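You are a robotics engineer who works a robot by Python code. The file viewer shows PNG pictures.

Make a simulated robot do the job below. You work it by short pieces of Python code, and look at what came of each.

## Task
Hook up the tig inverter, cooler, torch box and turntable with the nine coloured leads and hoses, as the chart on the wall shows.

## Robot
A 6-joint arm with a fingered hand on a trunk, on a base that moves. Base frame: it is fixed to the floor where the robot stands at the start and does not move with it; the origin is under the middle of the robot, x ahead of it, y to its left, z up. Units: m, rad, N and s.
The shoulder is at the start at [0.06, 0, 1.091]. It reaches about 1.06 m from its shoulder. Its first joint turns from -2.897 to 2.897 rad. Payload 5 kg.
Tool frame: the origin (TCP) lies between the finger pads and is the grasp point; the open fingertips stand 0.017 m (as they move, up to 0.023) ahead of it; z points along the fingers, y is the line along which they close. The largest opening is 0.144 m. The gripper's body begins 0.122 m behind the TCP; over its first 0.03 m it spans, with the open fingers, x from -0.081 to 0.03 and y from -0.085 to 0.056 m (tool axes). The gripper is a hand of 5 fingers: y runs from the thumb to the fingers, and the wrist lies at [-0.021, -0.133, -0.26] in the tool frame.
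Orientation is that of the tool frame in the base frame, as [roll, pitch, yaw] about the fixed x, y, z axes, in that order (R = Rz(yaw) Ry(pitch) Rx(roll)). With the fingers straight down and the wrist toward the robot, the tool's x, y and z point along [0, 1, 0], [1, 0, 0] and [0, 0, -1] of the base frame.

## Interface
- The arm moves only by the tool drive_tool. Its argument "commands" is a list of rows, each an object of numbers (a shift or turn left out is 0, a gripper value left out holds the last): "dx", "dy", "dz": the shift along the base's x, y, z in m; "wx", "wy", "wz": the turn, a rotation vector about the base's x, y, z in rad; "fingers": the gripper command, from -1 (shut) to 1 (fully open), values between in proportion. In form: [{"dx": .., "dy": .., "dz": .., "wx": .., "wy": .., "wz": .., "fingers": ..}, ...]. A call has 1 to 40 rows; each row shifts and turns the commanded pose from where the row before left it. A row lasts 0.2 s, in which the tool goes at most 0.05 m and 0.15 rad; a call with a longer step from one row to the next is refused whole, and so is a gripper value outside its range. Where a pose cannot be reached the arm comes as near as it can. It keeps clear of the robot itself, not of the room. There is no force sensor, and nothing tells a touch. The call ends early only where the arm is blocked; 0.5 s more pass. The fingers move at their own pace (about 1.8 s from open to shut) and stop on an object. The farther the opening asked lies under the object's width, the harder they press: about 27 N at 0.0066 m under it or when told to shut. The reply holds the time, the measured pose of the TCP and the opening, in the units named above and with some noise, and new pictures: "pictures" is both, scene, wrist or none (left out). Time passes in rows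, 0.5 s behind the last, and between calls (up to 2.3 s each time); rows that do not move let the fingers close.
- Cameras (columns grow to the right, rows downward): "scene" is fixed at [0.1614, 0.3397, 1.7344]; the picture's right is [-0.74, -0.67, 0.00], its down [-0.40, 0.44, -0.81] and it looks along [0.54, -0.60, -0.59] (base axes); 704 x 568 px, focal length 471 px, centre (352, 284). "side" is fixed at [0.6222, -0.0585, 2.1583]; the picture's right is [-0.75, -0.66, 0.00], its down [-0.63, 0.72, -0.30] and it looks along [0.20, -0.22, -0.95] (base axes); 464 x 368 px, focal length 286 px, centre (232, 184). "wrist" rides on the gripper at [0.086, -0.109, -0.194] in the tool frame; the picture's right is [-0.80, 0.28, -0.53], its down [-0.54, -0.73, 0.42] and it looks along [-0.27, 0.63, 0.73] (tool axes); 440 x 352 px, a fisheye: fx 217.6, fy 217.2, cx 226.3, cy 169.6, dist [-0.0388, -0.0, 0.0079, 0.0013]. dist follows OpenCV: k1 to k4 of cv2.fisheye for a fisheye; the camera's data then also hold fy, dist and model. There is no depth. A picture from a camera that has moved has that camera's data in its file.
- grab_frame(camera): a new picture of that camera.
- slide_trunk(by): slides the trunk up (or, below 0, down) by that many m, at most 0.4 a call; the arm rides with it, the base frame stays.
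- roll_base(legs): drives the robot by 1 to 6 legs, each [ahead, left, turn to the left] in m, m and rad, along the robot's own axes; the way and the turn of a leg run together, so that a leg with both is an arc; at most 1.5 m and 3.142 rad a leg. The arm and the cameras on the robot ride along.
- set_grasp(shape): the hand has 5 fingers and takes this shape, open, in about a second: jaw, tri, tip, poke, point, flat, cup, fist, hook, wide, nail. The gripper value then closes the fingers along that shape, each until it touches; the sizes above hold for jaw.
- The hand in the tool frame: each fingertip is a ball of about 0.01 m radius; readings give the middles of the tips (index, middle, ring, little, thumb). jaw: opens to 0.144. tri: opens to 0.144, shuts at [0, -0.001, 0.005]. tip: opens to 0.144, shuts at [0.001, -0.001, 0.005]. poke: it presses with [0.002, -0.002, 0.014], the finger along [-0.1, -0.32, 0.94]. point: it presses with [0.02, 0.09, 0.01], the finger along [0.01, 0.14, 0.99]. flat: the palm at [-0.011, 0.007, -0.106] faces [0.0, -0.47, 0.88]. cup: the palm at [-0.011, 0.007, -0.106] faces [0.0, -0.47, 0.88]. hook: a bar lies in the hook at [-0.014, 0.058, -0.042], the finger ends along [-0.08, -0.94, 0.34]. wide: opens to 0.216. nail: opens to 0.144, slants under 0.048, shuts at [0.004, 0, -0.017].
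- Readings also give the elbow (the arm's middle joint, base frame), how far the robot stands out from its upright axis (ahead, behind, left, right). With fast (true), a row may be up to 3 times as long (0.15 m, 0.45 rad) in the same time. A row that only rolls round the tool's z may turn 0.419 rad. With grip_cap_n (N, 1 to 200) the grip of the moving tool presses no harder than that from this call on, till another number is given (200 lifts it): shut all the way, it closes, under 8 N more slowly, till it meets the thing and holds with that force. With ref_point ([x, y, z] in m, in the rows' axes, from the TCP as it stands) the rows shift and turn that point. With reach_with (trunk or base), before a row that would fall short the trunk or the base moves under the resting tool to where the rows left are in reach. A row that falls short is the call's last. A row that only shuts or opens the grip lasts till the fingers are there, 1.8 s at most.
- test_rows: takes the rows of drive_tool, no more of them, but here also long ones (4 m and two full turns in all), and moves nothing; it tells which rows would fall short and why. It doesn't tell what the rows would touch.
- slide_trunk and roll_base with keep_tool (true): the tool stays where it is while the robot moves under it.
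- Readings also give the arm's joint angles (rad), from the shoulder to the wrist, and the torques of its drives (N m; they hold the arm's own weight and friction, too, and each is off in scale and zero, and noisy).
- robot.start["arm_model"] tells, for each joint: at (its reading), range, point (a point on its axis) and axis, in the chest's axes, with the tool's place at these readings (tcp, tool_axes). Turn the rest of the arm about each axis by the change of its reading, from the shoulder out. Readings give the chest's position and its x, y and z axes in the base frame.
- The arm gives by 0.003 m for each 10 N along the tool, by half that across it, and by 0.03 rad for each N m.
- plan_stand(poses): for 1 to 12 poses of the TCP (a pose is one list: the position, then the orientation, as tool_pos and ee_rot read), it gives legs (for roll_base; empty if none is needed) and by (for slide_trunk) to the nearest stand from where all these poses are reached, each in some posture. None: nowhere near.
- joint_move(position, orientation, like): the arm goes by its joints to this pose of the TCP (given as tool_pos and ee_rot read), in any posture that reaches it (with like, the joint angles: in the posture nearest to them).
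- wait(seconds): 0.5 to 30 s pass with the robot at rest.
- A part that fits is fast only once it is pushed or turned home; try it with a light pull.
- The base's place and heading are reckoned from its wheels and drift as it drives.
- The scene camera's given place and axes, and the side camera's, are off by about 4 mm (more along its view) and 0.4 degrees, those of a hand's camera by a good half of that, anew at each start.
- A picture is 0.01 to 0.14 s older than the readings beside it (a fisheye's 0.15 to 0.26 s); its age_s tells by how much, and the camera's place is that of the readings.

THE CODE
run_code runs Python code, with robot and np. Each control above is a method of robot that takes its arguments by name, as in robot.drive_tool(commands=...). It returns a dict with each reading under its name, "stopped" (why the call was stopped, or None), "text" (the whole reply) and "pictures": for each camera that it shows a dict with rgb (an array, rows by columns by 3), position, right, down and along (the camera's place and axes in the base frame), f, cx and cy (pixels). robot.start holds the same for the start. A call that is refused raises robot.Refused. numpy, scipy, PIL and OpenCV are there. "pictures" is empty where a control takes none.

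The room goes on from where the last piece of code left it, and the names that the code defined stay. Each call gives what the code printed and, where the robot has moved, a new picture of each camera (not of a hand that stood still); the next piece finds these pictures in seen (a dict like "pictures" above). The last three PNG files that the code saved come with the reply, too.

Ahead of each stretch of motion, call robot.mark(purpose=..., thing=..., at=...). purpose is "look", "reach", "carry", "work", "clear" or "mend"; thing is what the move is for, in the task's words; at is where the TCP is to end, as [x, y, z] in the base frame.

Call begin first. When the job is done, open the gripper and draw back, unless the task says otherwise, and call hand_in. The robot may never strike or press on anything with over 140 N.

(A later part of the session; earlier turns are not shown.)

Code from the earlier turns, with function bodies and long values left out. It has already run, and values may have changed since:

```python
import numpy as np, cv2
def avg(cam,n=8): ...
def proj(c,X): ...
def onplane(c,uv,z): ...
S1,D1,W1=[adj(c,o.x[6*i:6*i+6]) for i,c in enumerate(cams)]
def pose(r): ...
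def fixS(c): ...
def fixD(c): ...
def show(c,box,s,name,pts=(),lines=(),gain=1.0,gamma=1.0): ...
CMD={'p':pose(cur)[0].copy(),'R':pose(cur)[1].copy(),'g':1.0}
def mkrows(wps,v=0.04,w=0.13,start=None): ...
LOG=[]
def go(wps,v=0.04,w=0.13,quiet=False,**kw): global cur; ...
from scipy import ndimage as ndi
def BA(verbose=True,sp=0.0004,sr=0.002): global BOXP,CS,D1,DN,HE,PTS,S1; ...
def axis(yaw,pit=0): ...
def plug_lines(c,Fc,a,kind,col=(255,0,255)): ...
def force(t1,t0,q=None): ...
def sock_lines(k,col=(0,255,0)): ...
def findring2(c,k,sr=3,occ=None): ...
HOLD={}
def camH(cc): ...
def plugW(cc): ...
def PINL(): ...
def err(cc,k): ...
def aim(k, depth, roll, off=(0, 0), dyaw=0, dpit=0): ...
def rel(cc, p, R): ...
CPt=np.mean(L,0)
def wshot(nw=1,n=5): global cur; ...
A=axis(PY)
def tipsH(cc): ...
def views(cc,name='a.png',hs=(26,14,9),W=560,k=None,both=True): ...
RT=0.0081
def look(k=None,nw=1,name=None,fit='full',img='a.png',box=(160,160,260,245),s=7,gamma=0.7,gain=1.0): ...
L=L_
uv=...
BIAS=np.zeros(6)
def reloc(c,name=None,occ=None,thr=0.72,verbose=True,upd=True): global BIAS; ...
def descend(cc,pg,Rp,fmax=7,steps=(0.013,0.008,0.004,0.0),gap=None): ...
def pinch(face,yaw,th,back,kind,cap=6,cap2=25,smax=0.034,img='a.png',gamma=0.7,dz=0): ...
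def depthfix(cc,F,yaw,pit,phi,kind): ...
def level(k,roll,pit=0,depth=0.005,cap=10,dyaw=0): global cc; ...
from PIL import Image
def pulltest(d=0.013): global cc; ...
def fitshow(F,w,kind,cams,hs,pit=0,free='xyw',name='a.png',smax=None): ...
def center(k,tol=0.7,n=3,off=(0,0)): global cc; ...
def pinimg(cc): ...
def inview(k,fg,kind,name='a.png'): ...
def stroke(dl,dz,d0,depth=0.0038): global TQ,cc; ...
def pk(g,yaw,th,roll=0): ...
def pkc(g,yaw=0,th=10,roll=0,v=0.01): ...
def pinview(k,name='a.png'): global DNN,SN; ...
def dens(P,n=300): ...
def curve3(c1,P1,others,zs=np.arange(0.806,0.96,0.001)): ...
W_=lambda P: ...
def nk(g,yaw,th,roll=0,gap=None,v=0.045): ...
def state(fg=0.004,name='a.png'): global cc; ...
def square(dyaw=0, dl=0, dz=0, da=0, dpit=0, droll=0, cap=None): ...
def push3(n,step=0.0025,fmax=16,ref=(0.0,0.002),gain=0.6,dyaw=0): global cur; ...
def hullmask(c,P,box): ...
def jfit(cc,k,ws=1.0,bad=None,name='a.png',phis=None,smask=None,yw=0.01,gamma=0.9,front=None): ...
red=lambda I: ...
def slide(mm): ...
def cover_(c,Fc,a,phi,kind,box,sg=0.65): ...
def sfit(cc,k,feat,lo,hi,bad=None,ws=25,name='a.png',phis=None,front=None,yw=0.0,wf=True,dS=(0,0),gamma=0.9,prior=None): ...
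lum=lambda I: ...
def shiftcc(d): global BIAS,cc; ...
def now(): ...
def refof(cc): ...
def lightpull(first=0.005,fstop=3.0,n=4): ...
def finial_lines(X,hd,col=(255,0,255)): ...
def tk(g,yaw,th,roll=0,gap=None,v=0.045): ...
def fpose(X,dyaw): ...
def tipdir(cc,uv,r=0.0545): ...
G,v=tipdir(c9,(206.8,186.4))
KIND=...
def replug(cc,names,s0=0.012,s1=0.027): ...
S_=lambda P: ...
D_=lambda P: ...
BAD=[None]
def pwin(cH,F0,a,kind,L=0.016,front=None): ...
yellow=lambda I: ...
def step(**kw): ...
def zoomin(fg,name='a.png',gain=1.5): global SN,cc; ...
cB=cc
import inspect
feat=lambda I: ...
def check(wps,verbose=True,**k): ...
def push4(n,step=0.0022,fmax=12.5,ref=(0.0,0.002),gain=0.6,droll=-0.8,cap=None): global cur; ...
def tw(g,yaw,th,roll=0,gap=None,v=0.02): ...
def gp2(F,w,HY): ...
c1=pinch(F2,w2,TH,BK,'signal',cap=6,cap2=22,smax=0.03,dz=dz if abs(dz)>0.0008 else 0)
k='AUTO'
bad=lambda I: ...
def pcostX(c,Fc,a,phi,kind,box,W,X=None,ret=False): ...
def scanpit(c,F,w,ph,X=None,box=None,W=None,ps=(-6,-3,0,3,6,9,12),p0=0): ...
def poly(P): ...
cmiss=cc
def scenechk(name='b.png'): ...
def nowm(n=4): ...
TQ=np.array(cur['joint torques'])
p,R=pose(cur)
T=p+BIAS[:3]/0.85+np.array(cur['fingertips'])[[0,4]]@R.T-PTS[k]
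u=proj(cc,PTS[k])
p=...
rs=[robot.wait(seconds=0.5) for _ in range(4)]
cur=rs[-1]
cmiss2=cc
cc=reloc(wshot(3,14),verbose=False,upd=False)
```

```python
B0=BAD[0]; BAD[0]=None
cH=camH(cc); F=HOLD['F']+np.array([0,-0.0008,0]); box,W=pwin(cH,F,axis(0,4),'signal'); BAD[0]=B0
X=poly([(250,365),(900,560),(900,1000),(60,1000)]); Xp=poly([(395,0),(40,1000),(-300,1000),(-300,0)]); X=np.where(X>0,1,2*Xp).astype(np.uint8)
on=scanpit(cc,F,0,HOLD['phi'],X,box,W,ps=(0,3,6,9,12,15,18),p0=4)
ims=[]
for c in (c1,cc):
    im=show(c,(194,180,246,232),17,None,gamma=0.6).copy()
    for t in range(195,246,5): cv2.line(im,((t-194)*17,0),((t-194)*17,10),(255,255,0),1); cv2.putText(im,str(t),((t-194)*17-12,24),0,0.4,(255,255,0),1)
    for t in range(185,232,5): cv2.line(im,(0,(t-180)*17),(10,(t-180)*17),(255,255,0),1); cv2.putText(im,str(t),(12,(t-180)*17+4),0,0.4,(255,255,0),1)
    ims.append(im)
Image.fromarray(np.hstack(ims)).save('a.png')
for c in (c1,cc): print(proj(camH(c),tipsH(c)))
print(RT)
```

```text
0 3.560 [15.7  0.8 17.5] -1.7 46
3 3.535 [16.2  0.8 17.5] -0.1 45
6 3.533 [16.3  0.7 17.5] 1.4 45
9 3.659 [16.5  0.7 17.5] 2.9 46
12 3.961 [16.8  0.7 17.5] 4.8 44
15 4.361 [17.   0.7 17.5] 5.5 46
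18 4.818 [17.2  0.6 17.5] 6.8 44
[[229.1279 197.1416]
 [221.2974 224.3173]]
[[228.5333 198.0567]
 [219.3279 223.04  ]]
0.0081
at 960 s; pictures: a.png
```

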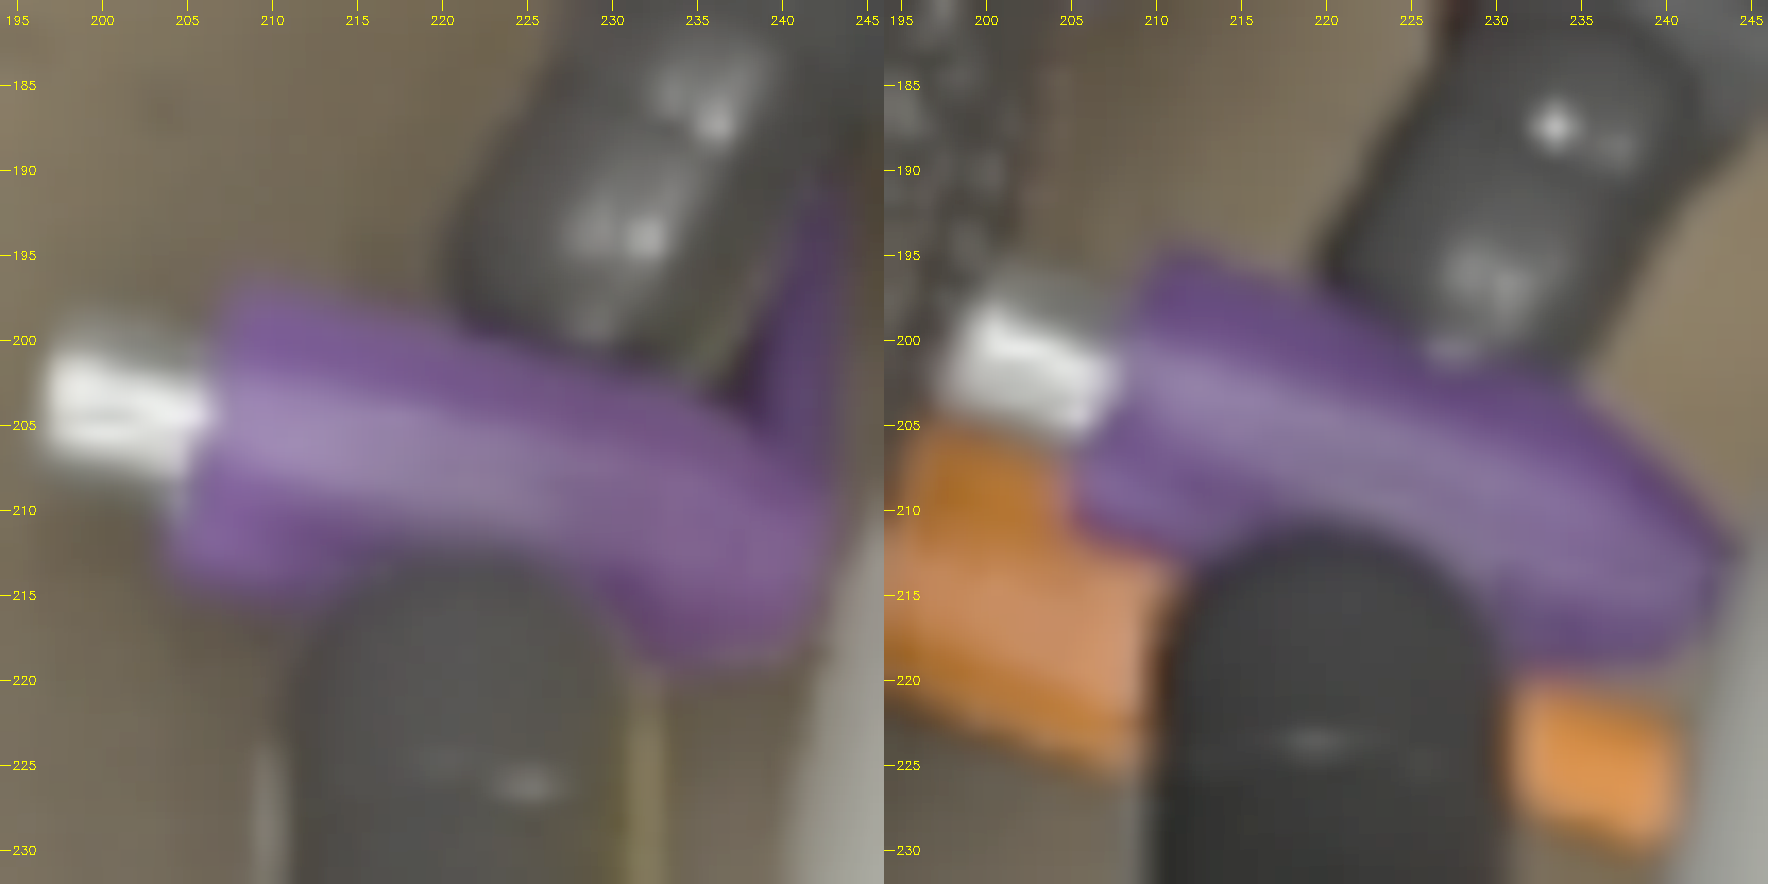

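```python
SN=fixS(avg('scene',40)[0]); ims=[]
for ov in (0,1):
    r=[]
    for kk in ('TRIGGER','PUMP','PLUS','IPURGE'):
        u=proj(SN,PTS[kk]-A*0.015); r.append(show(SN,(u[0]-14,u[1]-13,u[0]+14,u[1]+13),16,None,gamma=0.75,lines=(plug_lines(SN,PTS[kk],A,KIND.get(kk,'signal'))+sock_lines(kk)) if ov else [])[:416,:448])
    ims.append(np.hstack(r))
Image.fromarray(np.vstack(ims)).save('a.png')
replug(SN,['TRIGGER','PUMP','PLUS','IPURGE','IGAS'],s0=0.008,s1=0.024)
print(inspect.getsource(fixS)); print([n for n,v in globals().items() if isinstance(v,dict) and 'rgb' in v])
```

```text
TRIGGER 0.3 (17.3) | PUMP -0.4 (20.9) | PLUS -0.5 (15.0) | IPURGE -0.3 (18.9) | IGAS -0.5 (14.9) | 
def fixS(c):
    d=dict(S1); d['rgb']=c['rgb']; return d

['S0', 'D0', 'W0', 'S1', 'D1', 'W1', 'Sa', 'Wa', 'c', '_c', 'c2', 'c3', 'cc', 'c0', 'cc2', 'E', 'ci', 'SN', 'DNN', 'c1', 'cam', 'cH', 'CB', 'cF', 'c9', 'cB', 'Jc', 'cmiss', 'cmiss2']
at 960 s; pictures: a.png
```

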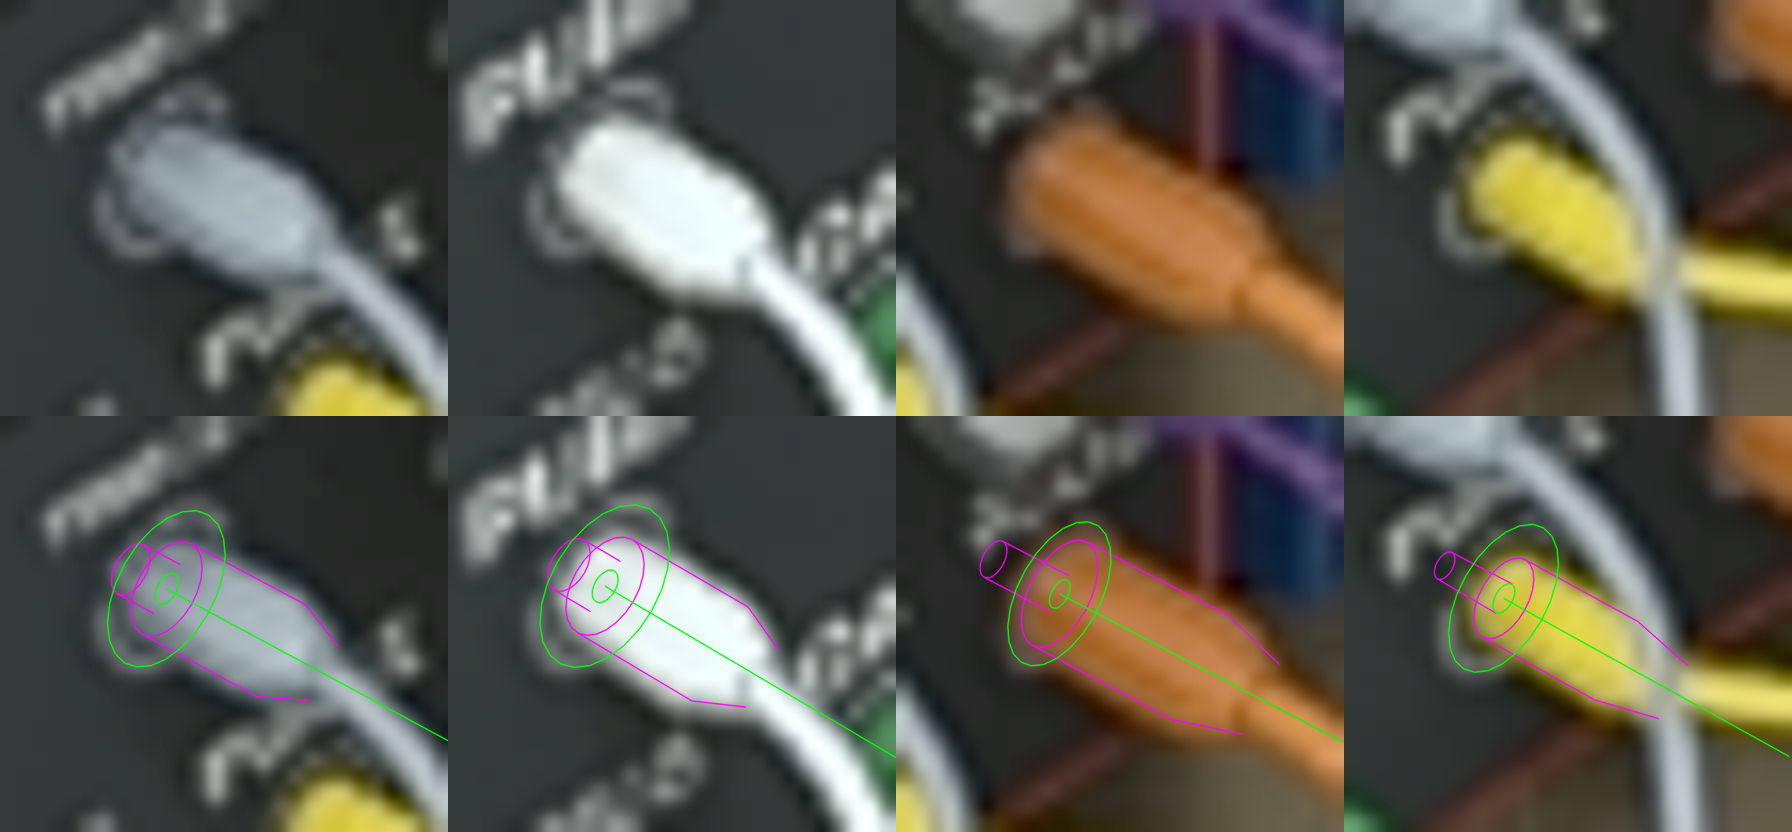

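```python
Fw,Aw=plugW(cc); Tl=Fw-Aw*0.0375; print('model tail',((Tl-PTS[k])@np.array([A,L,[0,0,1]]).T*1e3).round(1),proj(cc,Tl),proj(SN,Tl),'face px',proj(cc,Fw))
# lead's centre line in the scene
Z=SN['rgb'].astype(float); J=np.minimum(Z[...,0]*1.25,Z[...,2])-Z[...,1]; u=proj(SN,Tl); x0=int(u[0]); pts=[]
for x in range(x0+1,x0+9):
    y=int(u[1]+(x-u[0])*0.55); col=Z[y-4:y+5,x,0]; cj=np.clip(J[y-4:y+5,x],0,None); cr=np.clip(col-np.percentile(col,25)-8,0,None); ys=np.arange(y-4,y+5)+0.5
    wj=np.clip(cj-0.4*cj.max(),0,None); wr=np.clip(cr-0.4*cr.max(),0,None); pts.append((x+0.5,(wj@ys)/wj.sum(),(wr@ys)/wr.sum()))
pts=np.array(pts); print(pts.round(2))
c_=dict(cc); d=np.array([0,-0.0011,0.0005]); c_['position']=cc['position']+d
for j in (1,2):
    co=np.polyfit(pts[1:6,0],pts[1:6,j],1); res=[]
    for z in np.arange(-8,6,0.1)*1e-3:
        X=onplane(c_,(242.6,215.0),PTS[k][2]+z); v=proj(SN,X); res.append((abs(np.polyval(co,v[0])-v[1]),z,X))
    r=min(res,key=lambda a:a[0]); print(co.round(2),'tail',((r[2]-PTS[k])@np.array([A,L,[0,0,1]]).T*1e3).round(1))
T=cc['tp']+d+cc['tips'][[0,4]]@cc['tR'].T; print('tips mid',((T.mean(0)-PTS[k])@np.array([A,L,[0,0,1]]).T*1e3).round(1))
ims=[]
for kk in ('TRIGGER','IPURGE','PLUS','START'):
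    u=proj(c_,PTS[kk]-A*0.02); ims.append(show(c_,(u[0]-26,u[1]-20,u[0]+26,u[1]+20),8.5,None,gamma=0.75,lines=plug_lines(c_,PTS[kk],A,KIND.get(kk,'signal'))+sock_lines(kk))[:340,:440])
Image.fromarray(np.vstack([np.hstack(ims[:2]),np.hstack(ims[2:])])).save('a.png')
```

```text
model tail [-52.2   3.6  -0.8] [241.4986 215.4661] [362.5844 277.9663] face px [207.1853 203.5033]
[[363.5  278.31 278.28]
 [364.5  279.36 277.81]
 [365.5  279.91 279.95]
 [366.5  280.54 280.46]
 [367.5  281.13 281.05]
 [368.5  281.64 281.79]
 [369.5  282.47 282.77]
 [370.5  283.27 283.61]]
[ 0.58 69.41] tail [-54.1  -0.6  -6.2]
[  0.91 -51.74] tail [-52.8   2.6   2.3]
tips mid [-33.2   3.    1. ]
at 960 s; pictures: a.png
```

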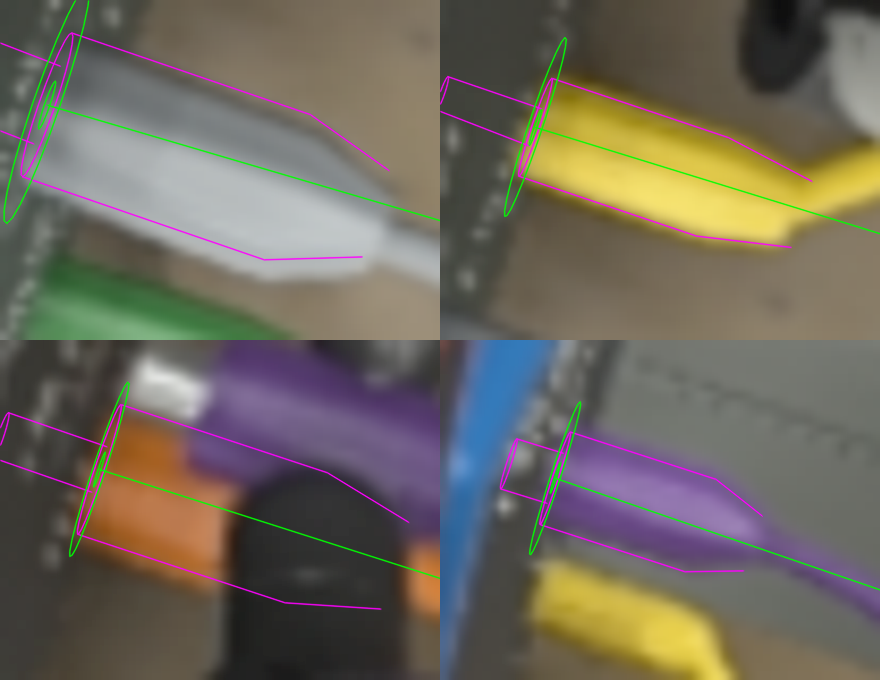

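```python
for n in ('c1','c9','cB','cF','CB','c2','c3','c0','cc2','W1','Wa'):
    c=globals()[n]; print(n,np.round(c['position'],3),c['rgb'].shape,c.get('time'))
print({kk:PTS[kk].round(4).tolist() for kk in ('PUMP','TRIGGER','AUTO','MINUS','IGAS','IPURGE','PLUS','START','EARTH','TPURGE')})
ims=[]
for ov in (0,1):
    r=[]
    for c,kk,h in ((c1,'AUTO',18),(c1,'TRIGGER',28),(S1,'AUTO',10),(S1,'TRIGGER',10)):
        u=proj(c,PTS[kk]); r.append(show(c,(u[0]-h,u[1]-h,u[0]+h,u[1]+h),450/(2*h)+0.1,None,gamma=0.7,gain=1.3,lines=(sock_lines(kk)+(plug_lines(c,PTS[kk],A,'signal') if (c is c1 and kk=='TRIGGER') else [])) if ov else [])[:450,:450])
    ims.append(np.hstack(r))
Image.fromarray(np.vstack(ims)).save('a.png')
```

```text
c1 [ 0.754 -0.251  1.004] (352, 440, 3) 936.1
c9 [0.874 0.014 1.127] (352, 440, 3) 790.1
cB [ 0.795 -0.391  1.003] (352, 440, 3) 881.8
cF [ 0.981 -0.181  1.322] (352, 440, 3) 786.4
CB [0.573 0.053 1.003] (352, 440, 3) 513.9
c2 [0.842 0.096 1.021] (352, 440, 3) 63.5
c3 [ 0.862 -0.017  1.192] (352, 440, 3) None
c0 [ 0.975 -0.18   1.32 ] (352, 440, 3) 25.8
cc2 [0.84  0.096 1.021] (352, 440, 3) 63.5
W1 [ 0.201 -0.298  1.438] (352, 440, 3) None
Wa [ 0.368 -0.535  1.437] (352, 440, 3) None
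{'PUMP': [0.9436, -0.3034, 0.9366], 'TRIGGER': [0.9453, -0.4032, 0.9367], 'AUTO': [0.9469, -0.5031, 0.9368], 'MINUS': [0.9434, -0.2935, 0.8618], 'IGAS': [0.9446, -0.3663, 0.8617], 'IPURGE': [0.9459, -0.4402, 0.8618], 'PLUS': [0.9471, -0.5133, 0.8618], 'START': [0.9499, -0.6875, 0.9368], 'EARTH': [0.9491, -0.6376, 0.8619], 'TPURGE': [0.9508, -0.7372, 0.862]}
at 960 s; pictures: a.png
```

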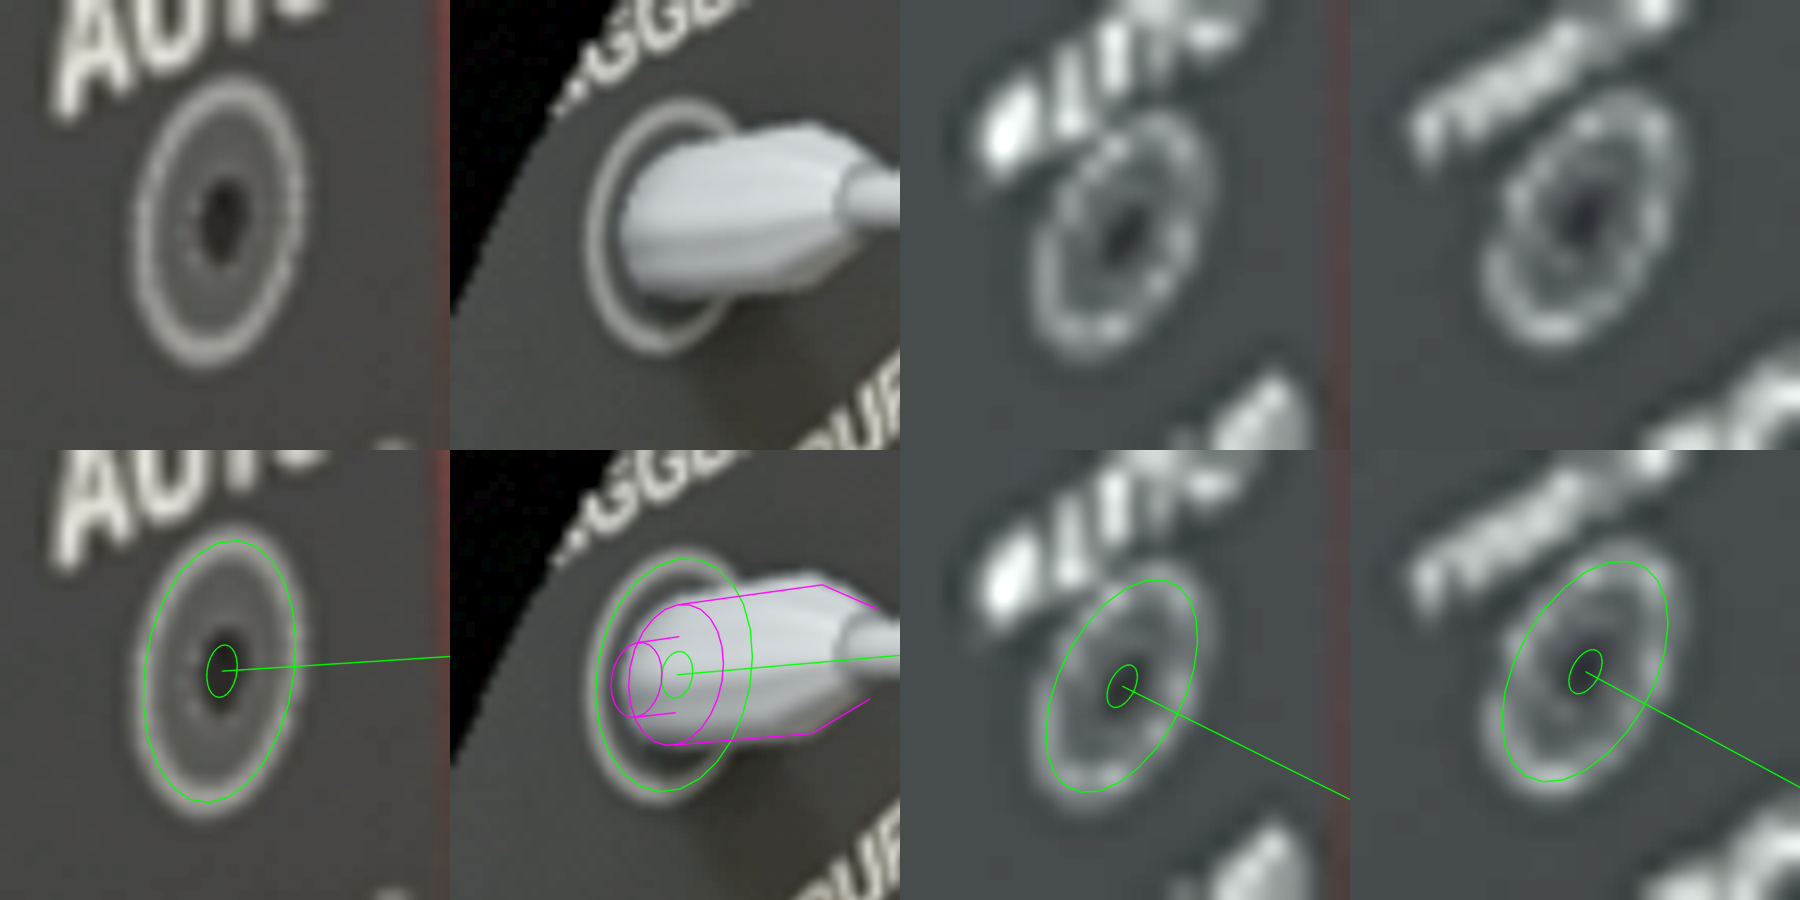

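```python
shiftcc([0,-0.0011,0.0005]); BIAS=np.array([0.0004,0.0007,0.0005,0,0,0])
HOLD.update(F=np.array([0.0161,0.0008,0.0175]),yaw=-0.5,pit=2.5,back=0.0195); err(cc,k)
for RL in (50,60,70):
    path=[rel(cc,*aim(k,-0.008,rr,(0,0),0,0))+(None,0.01) for rr in np.linspace(8,RL,7)[1:]]
    print(RL,check(path)); check(path+[rel(cc,*aim(k,PINL()+0.006,RL))+(None,0.004)])
    print(robot.test_rows(commands=mkrows(path+[rel(cc,*aim(k,PINL()+0.006,RL))+(None,0.01)])[0])['text'].split('\n')[0])
    p_,R_=aim(k,-0.006,RL); tp_=np.array(cur['fingertips']); print((p_+tp_@R_.T-PTS[k]).round(3).tolist(), (p_+R_@CPt-PTS[k]).round(3))
```

```text
AUTO tip depth -5.9 left 0.1 up 0.4 mm | yaw -3.3 pit -0.3 | face gap 14.7
rows 7 ikerr 0.0000 jump 0.15 marg 0.97 qend [ 0.57  0.72  1.   -0.11  1.53  0.73] clear {}
50 True
rows 13 ikerr 0.0000 jump 0.15 marg 0.83 qend [ 0.55  0.8   0.87 -0.14  1.59  0.74] clear {'knuckle-tt': 21, 'thumb-inv': 21}
every row is in reach
[[-0.033, -0.009, -0.012], [-0.072, -0.043, 0.038], [-0.099, -0.042, 0.04], [-0.116, -0.042, 0.041], [-0.034, 0.009, 0.015]] [-0.022 -0.081  0.208]
rows 12 ikerr 0.0000 jump 0.14 marg 0.85 qend [ 0.61  0.81  0.88 -0.04  1.71  0.64] clear {}
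60 True
rows 18 ikerr 0.0000 jump 0.14 marg 0.69 qend [ 0.6   0.91  0.72 -0.08  1.78  0.66] clear {'knuckle-tt': 21, 'thumb-inv': 21}
every row is in reach
[[-0.033, -0.007, -0.014], [-0.072, -0.049, 0.03], [-0.099, -0.048, 0.032], [-0.116, -0.048, 0.033], [-0.034, 0.007, 0.016]] [-0.021 -0.116  0.191]
rows 12 ikerr 0.0000 jump 0.15 marg 0.72 qend [0.66 0.92 0.75 0.   1.89 0.57] clear {}
70 True
rows 18 ikerr 0.0000 jump 0.15 marg 0.51 qend [ 0.64  1.04  0.54 -0.04  1.99  0.59] clear {'knuckle-tt': 21, 'thumb-inv': 21}
every row is in reach
[[-0.034, -0.005, -0.015], [-0.072, -0.053, 0.021], [-0.099, -0.053, 0.024], [-0.116, -0.053, 0.025], [-0.033, 0.004, 0.017]] [-0.021 -0.147  0.168]
at 960 s; pictures: scene, wrist, side
```

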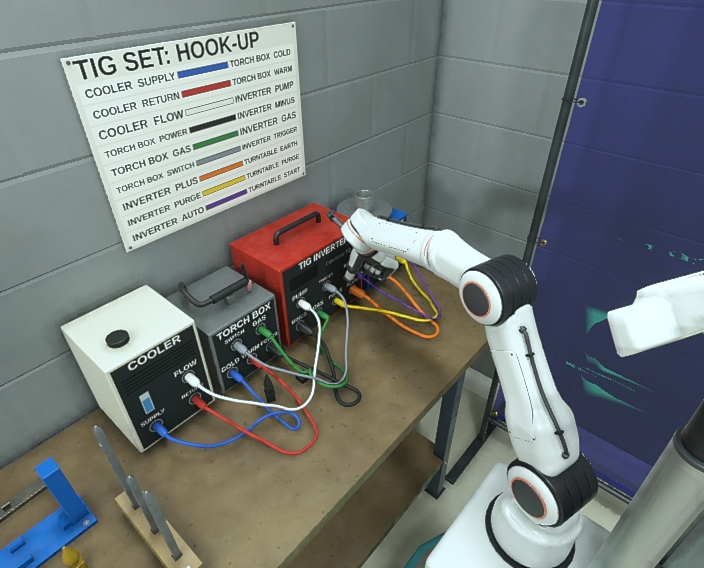

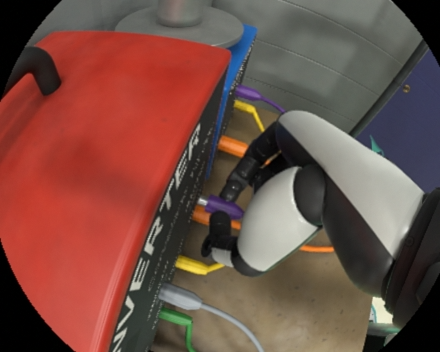

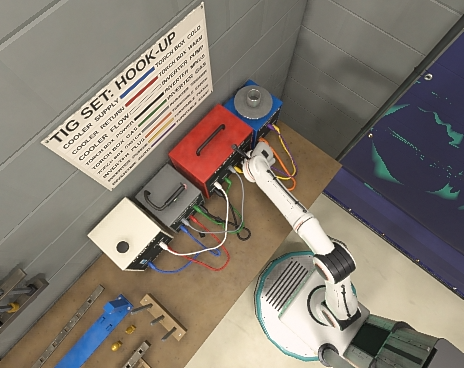

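```python
ROLL=65
path=[rel(cc,*aim(k,-0.011,rr,(0,0),0,0))+(None,0.006) for rr in np.linspace(8,ROLL,10)[1:-1]]+[rel(cc,*aim(k,-0.009,ROLL,(0,0),0,0))+(None,0.006)]
robot.mark(purpose='mend',thing='second purple plug into AUTO',at=path[-1][0].tolist())
print(check(path)); go(path,w=0.14)
cc=reloc(wshot(3,14),verbose=False,upd=False); print(cc['tips'][[0,4]],cc['gap']); err(cc,k); replug(cc,['TRIGGER','PLUS','IPURGE','IGAS','EARTH','START'])
SN=fixS(avg('scene',24)[0]); DNN=fixD(avg('side',10)[0]); views(cc,'a.png',hs=(30,15,10),W=500,k=k); scenechk(); show(cc,(185,188,230,228),22,'c.png',gamma=0.8);
```

```text
rows 9 ikerr 0.0000 jump 0.21 marg 0.79 qend [ 0.64  0.86  0.83 -0.02  1.8   0.6 ] clear {}
True
t963.4 tcp [ 0.9109 -0.4897  0.9266] err mm [ 1.6  2.4 -1. ] rot [-0.3 -0.  -0.1] gap 0.009 q [ 0.63  0.86  0.84 -0.02  1.78  0.61]
[[ 0.0038  0.0141 -0.0153]
 [ 0.0039 -0.0183 -0.0181]] 0.009
AUTO tip depth -9.7 left -0.6 up -1.8 mm | yaw 0.1 pit -0.3 | face gap 18.5
TRIGGER 0.1 (12.4) | PLUS 1.9 (11.9) | IPURGE 3.5 (7.9) | IGAS 2.9 (10.6) | EARTH 1.3 (10.7) | START 4.0 (10.3) |
at 965 s; pictures: scene, wrist, side, a.png, b.png, c.png
```

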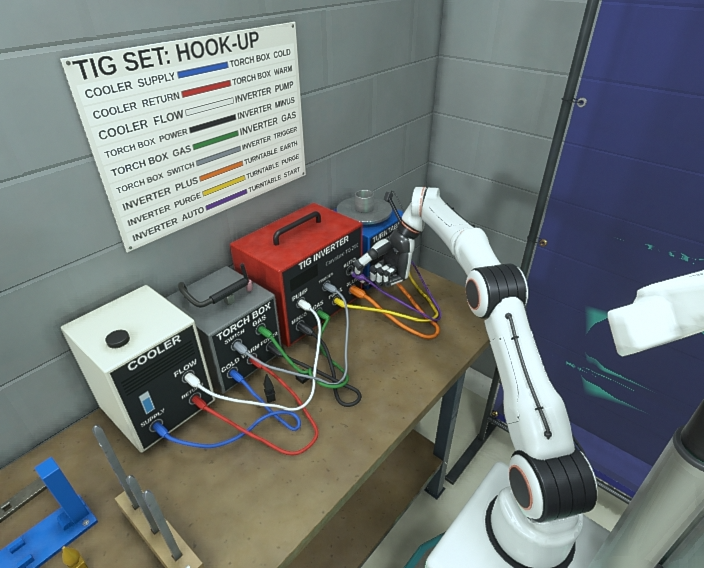

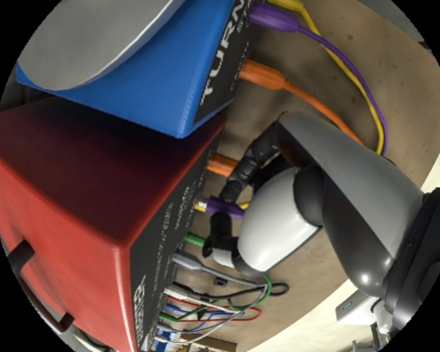

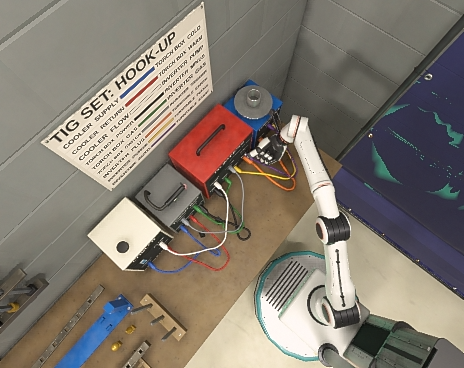

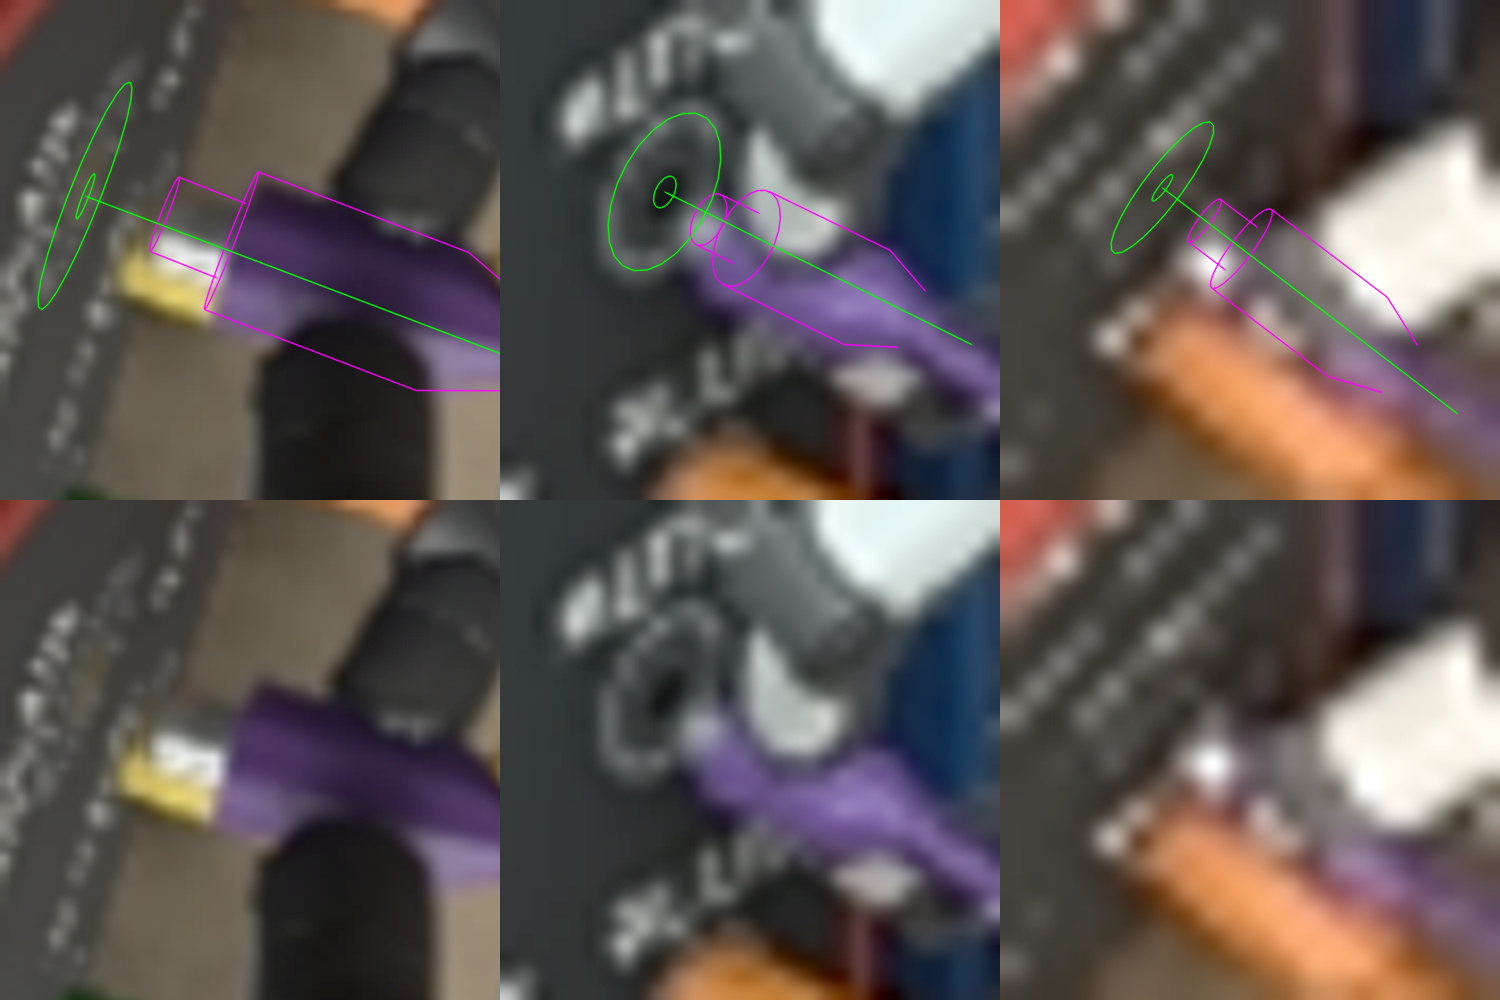

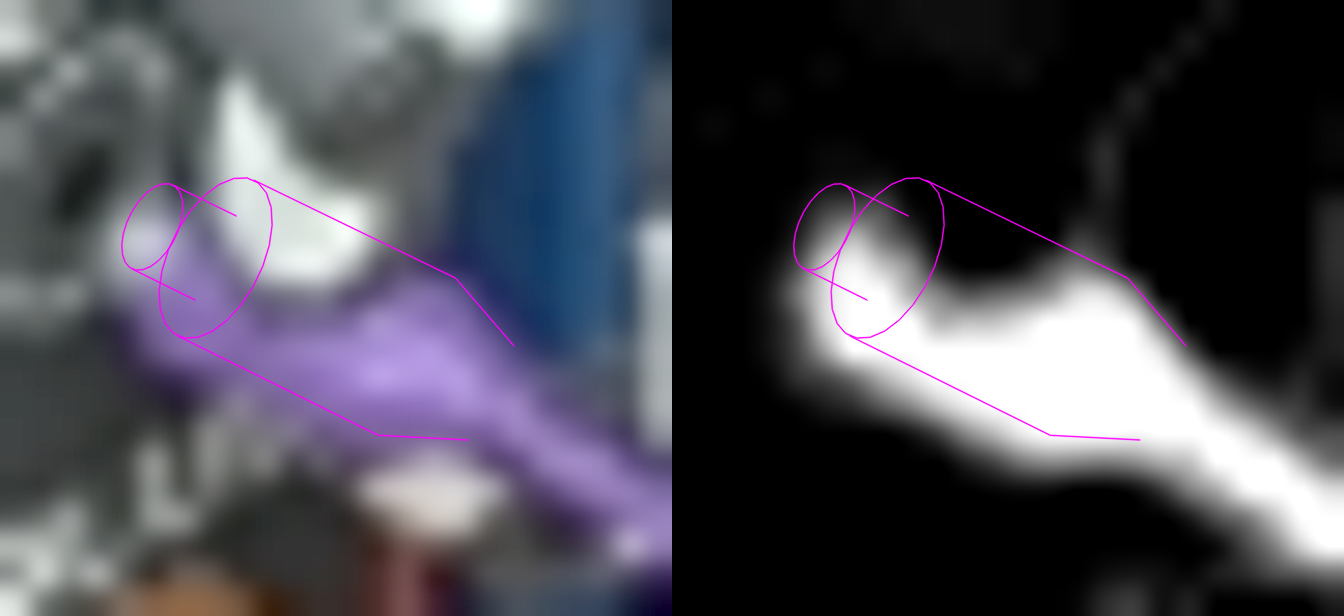

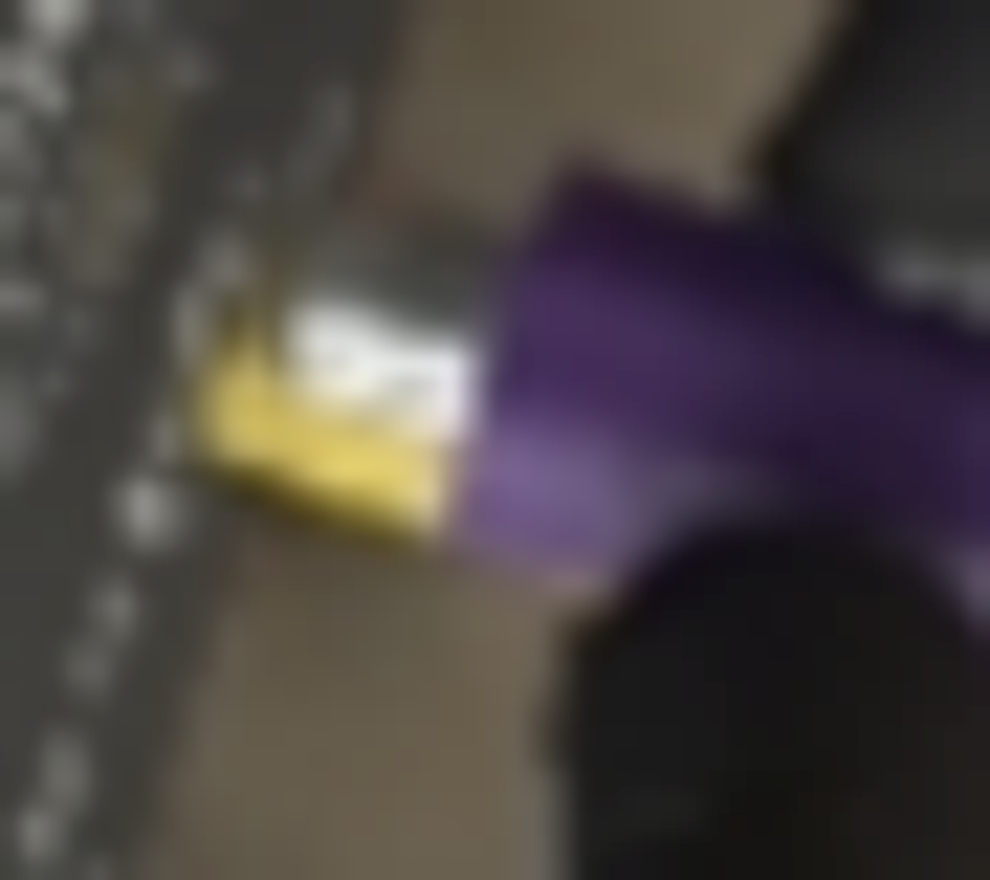

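```python
ref=reloc(cB,verbose=True,upd=False) if 'tp0' not in cB else cB
f_=findring2(ref,'AUTO',occ=None); print(f_,proj(ref,PTS['AUTO']))
# panel texture round AUTO from the face-on picture
res_=0.0004; gy,gz=np.meshgrid(np.arange(-0.035,0.035,res_),np.arange(-0.03,0.045,res_)); P=PTS[k]+gy[...,None]*L+gz[...,None]*np.array([0,0,1.])
uv=proj(ref,P.reshape(-1,3))+(f_[0]-proj(ref,PTS['AUTO'])); G=ref['rgb'].astype(float).mean(2); tex=ndi.map_coordinates(G,[uv[:,1]-.5,uv[:,0]-.5],order=3).reshape(gy.shape)
def panelfit(c,show_=None,rng=5):
    u0=proj(c,P.reshape(-1,3)); bx=np.r_[np.floor(u0.min(0))-7,np.ceil(u0.max(0))+7].astype(int); S_=6; h,w=bx[3]-bx[1],bx[2]-bx[0]
    ij=np.floor((u0-bx[:2])*S_).astype(int); idx=ij[:,1]*w*S_+ij[:,0]; n=np.bincount(idx,minlength=h*w*S_*S_).reshape(h*S_,w*S_).astype(np.float32); s=np.bincount(idx,tex.ravel(),minlength=h*w*S_*S_).reshape(h*S_,w*S_).astype(np.float32)
    nb=cv2.GaussianBlur(n,(0,0),S_*0.7); M=cv2.GaussianBlur(s,(0,0),S_*0.7)/np.maximum(nb,1e-6); ok=nb>0.6*np.median(nb[nb>0.3*nb.max()])
    I=c['rgb'][bx[1]:bx[3],bx[0]:bx[2]].astype(np.float32); sat=(I.max(2)-I.min(2)>22); Ig=cv2.resize(cv2.GaussianBlur(I.mean(2),(0,0),0.5),None,fx=S_,fy=S_,interpolation=cv2.INTER_CUBIC); bad=cv2.resize(cv2.dilate(sat.astype(np.uint8),np.ones((3,3),np.uint8)),None,fx=S_,fy=S_,interpolation=cv2.INTER_NEAREST)>0
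    yy,xx=np.nonzero(ok); best=[]
    for dy in range(-rng*S_,rng*S_+1):
        for dx in range(-3*S_,3*S_+1):
            y2,x2=np.clip(yy[::3]+dy,0,h*S_-1),np.clip(xx[::3]+dx,0,w*S_-1); m=~bad[y2,x2]; best.append((np.corrcoef(M[yy[::3],xx[::3]][m],Ig[y2,x2][m])[0,1],dx/S_,dy/S_))
    b=max(best); print('panel ncc %.2f shift %.2f %.2f'%b)
    if show_:
        Ms=np.roll(np.roll(M*ok,int(b[2]*S_),0),int(b[1]*S_),1); Image.fromarray(cv2.resize(np.uint8(np.clip(np.hstack([Ig*2,Ms*2]),0,255)),None,fx=2,fy=2)).save(show_)
    return np.array(b[1:])
sh=panelfit(cc,'a.png'); Image.fromarray(np.uint8(np.clip(tex[::-1,::-1]*1.5,0,255))).resize((525,560)).save('b.png')
for c in (cmiss,cmiss2): panelfit(c)
```

```text
None [-94.86   203.9655]
Traceback (most recent call last):
  File "code434", line 5, in <module>
    uv=proj(ref,P.reshape(-1,3))+(f_[0]-proj(ref,PTS['AUTO'])); G=ref['rgb'].astype(float).mean(2); tex=ndi.map_coordinates(G,[uv[:,1]-.5,uv[:,0]-.5],order=3).reshape(gy.shape)
                                  ~~^^^
TypeError: 'NoneType' object is not subscriptable
at 965 s; pictures: none, as the robot has not moved
```

```python
ref=c1; f_=findring2(ref,'AUTO',occ=None); print(f_,proj(ref,PTS['AUTO']))
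res_=0.0004; gy,gz=np.meshgrid(np.arange(-0.03,0.035,res_),np.arange(-0.025,0.04,res_)); P=PTS[k]+gy[...,None]*L+gz[...,None]*np.array([0,0,1.])
uv=proj(ref,P.reshape(-1,3))+(f_[0]-proj(ref,PTS['AUTO'])); G=ref['rgb'].astype(float).mean(2); tex=ndi.map_coordinates(G,[uv[:,1]-.5,uv[:,0]-.5],order=3).reshape(gy.shape); PP=P.reshape(-1,3)
def panelfit(c,show_=None,rng=5):
    u0=proj(c,PP); bx=np.r_[np.floor(u0.min(0))-7,np.ceil(u0.max(0))+7].astype(int); S_=6; h,w=bx[3]-bx[1],bx[2]-bx[0]
    ij=np.floor((u0-bx[:2])*S_).astype(int); idx=ij[:,1]*w*S_+ij[:,0]; n=np.bincount(idx,minlength=h*w*S_*S_).reshape(h*S_,w*S_).astype(np.float32); s=np.bincount(idx,tex.ravel(),minlength=h*w*S_*S_).reshape(h*S_,w*S_).astype(np.float32)
    nb=cv2.GaussianBlur(n,(0,0),S_*0.7); M=cv2.GaussianBlur(s,(0,0),S_*0.7)/np.maximum(nb,1e-6); ok=nb>0.6*np.median(nb[nb>0.3*nb.max()])
    I=c['rgb'][bx[1]:bx[3],bx[0]:bx[2]].astype(np.float32); sat=(I.max(2)-I.min(2)>22)|(I.mean(2)>175); Ig=cv2.resize(cv2.GaussianBlur(I.mean(2),(0,0),0.5),None,fx=S_,fy=S_,interpolation=cv2.INTER_CUBIC); bad=cv2.resize(cv2.dilate(sat.astype(np.uint8),np.ones((3,3),np.uint8)),None,fx=S_,fy=S_,interpolation=cv2.INTER_NEAREST)>0
    yy,xx=np.nonzero(ok); best=[]
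    for dy in range(-rng*S_,rng*S_+1):
        for dx in range(-3*S_,3*S_+1):
            y2,x2=np.clip(yy[::3]+dy,0,h*S_-1),np.clip(xx[::3]+dx,0,w*S_-1); m=~bad[y2,x2]; best.append((np.corrcoef(M[yy[::3],xx[::3]][m],Ig[y2,x2][m])[0,1],dx/S_,dy/S_))
    b=max(best); print('panel ncc %.2f shift %.2f %.2f'%b)
    if show_:
        Ms=np.roll(np.roll(M*ok,int(b[2]*S_),0),int(b[1]*S_),1); Image.fromarray(cv2.resize(np.uint8(np.clip(np.hstack([Ig*2,Ms*2]),0,255)),None,fx=2,fy=2)).save(show_)
    return np.array(b[1:])
sh=panelfit(cc,'a.png'); Image.fromarray(np.uint8(np.clip(tex[::-1,::-1]*1.5,0,255))).resize((525,525)).save('b.png')
panelfit(cmiss,'c.png'); panelfit(cmiss2)
```

```text
(array([85.6377, 35.6016]), 0.9784125685691833) [85.6282 35.5497]
panel ncc 0.91 shift 0.33 -2.17
panel ncc 0.44 shift -0.17 -0.67
panel ncc 0.35 shift -2.83 -5.00
at 965 s; pictures: a.png, b.png, c.png
```

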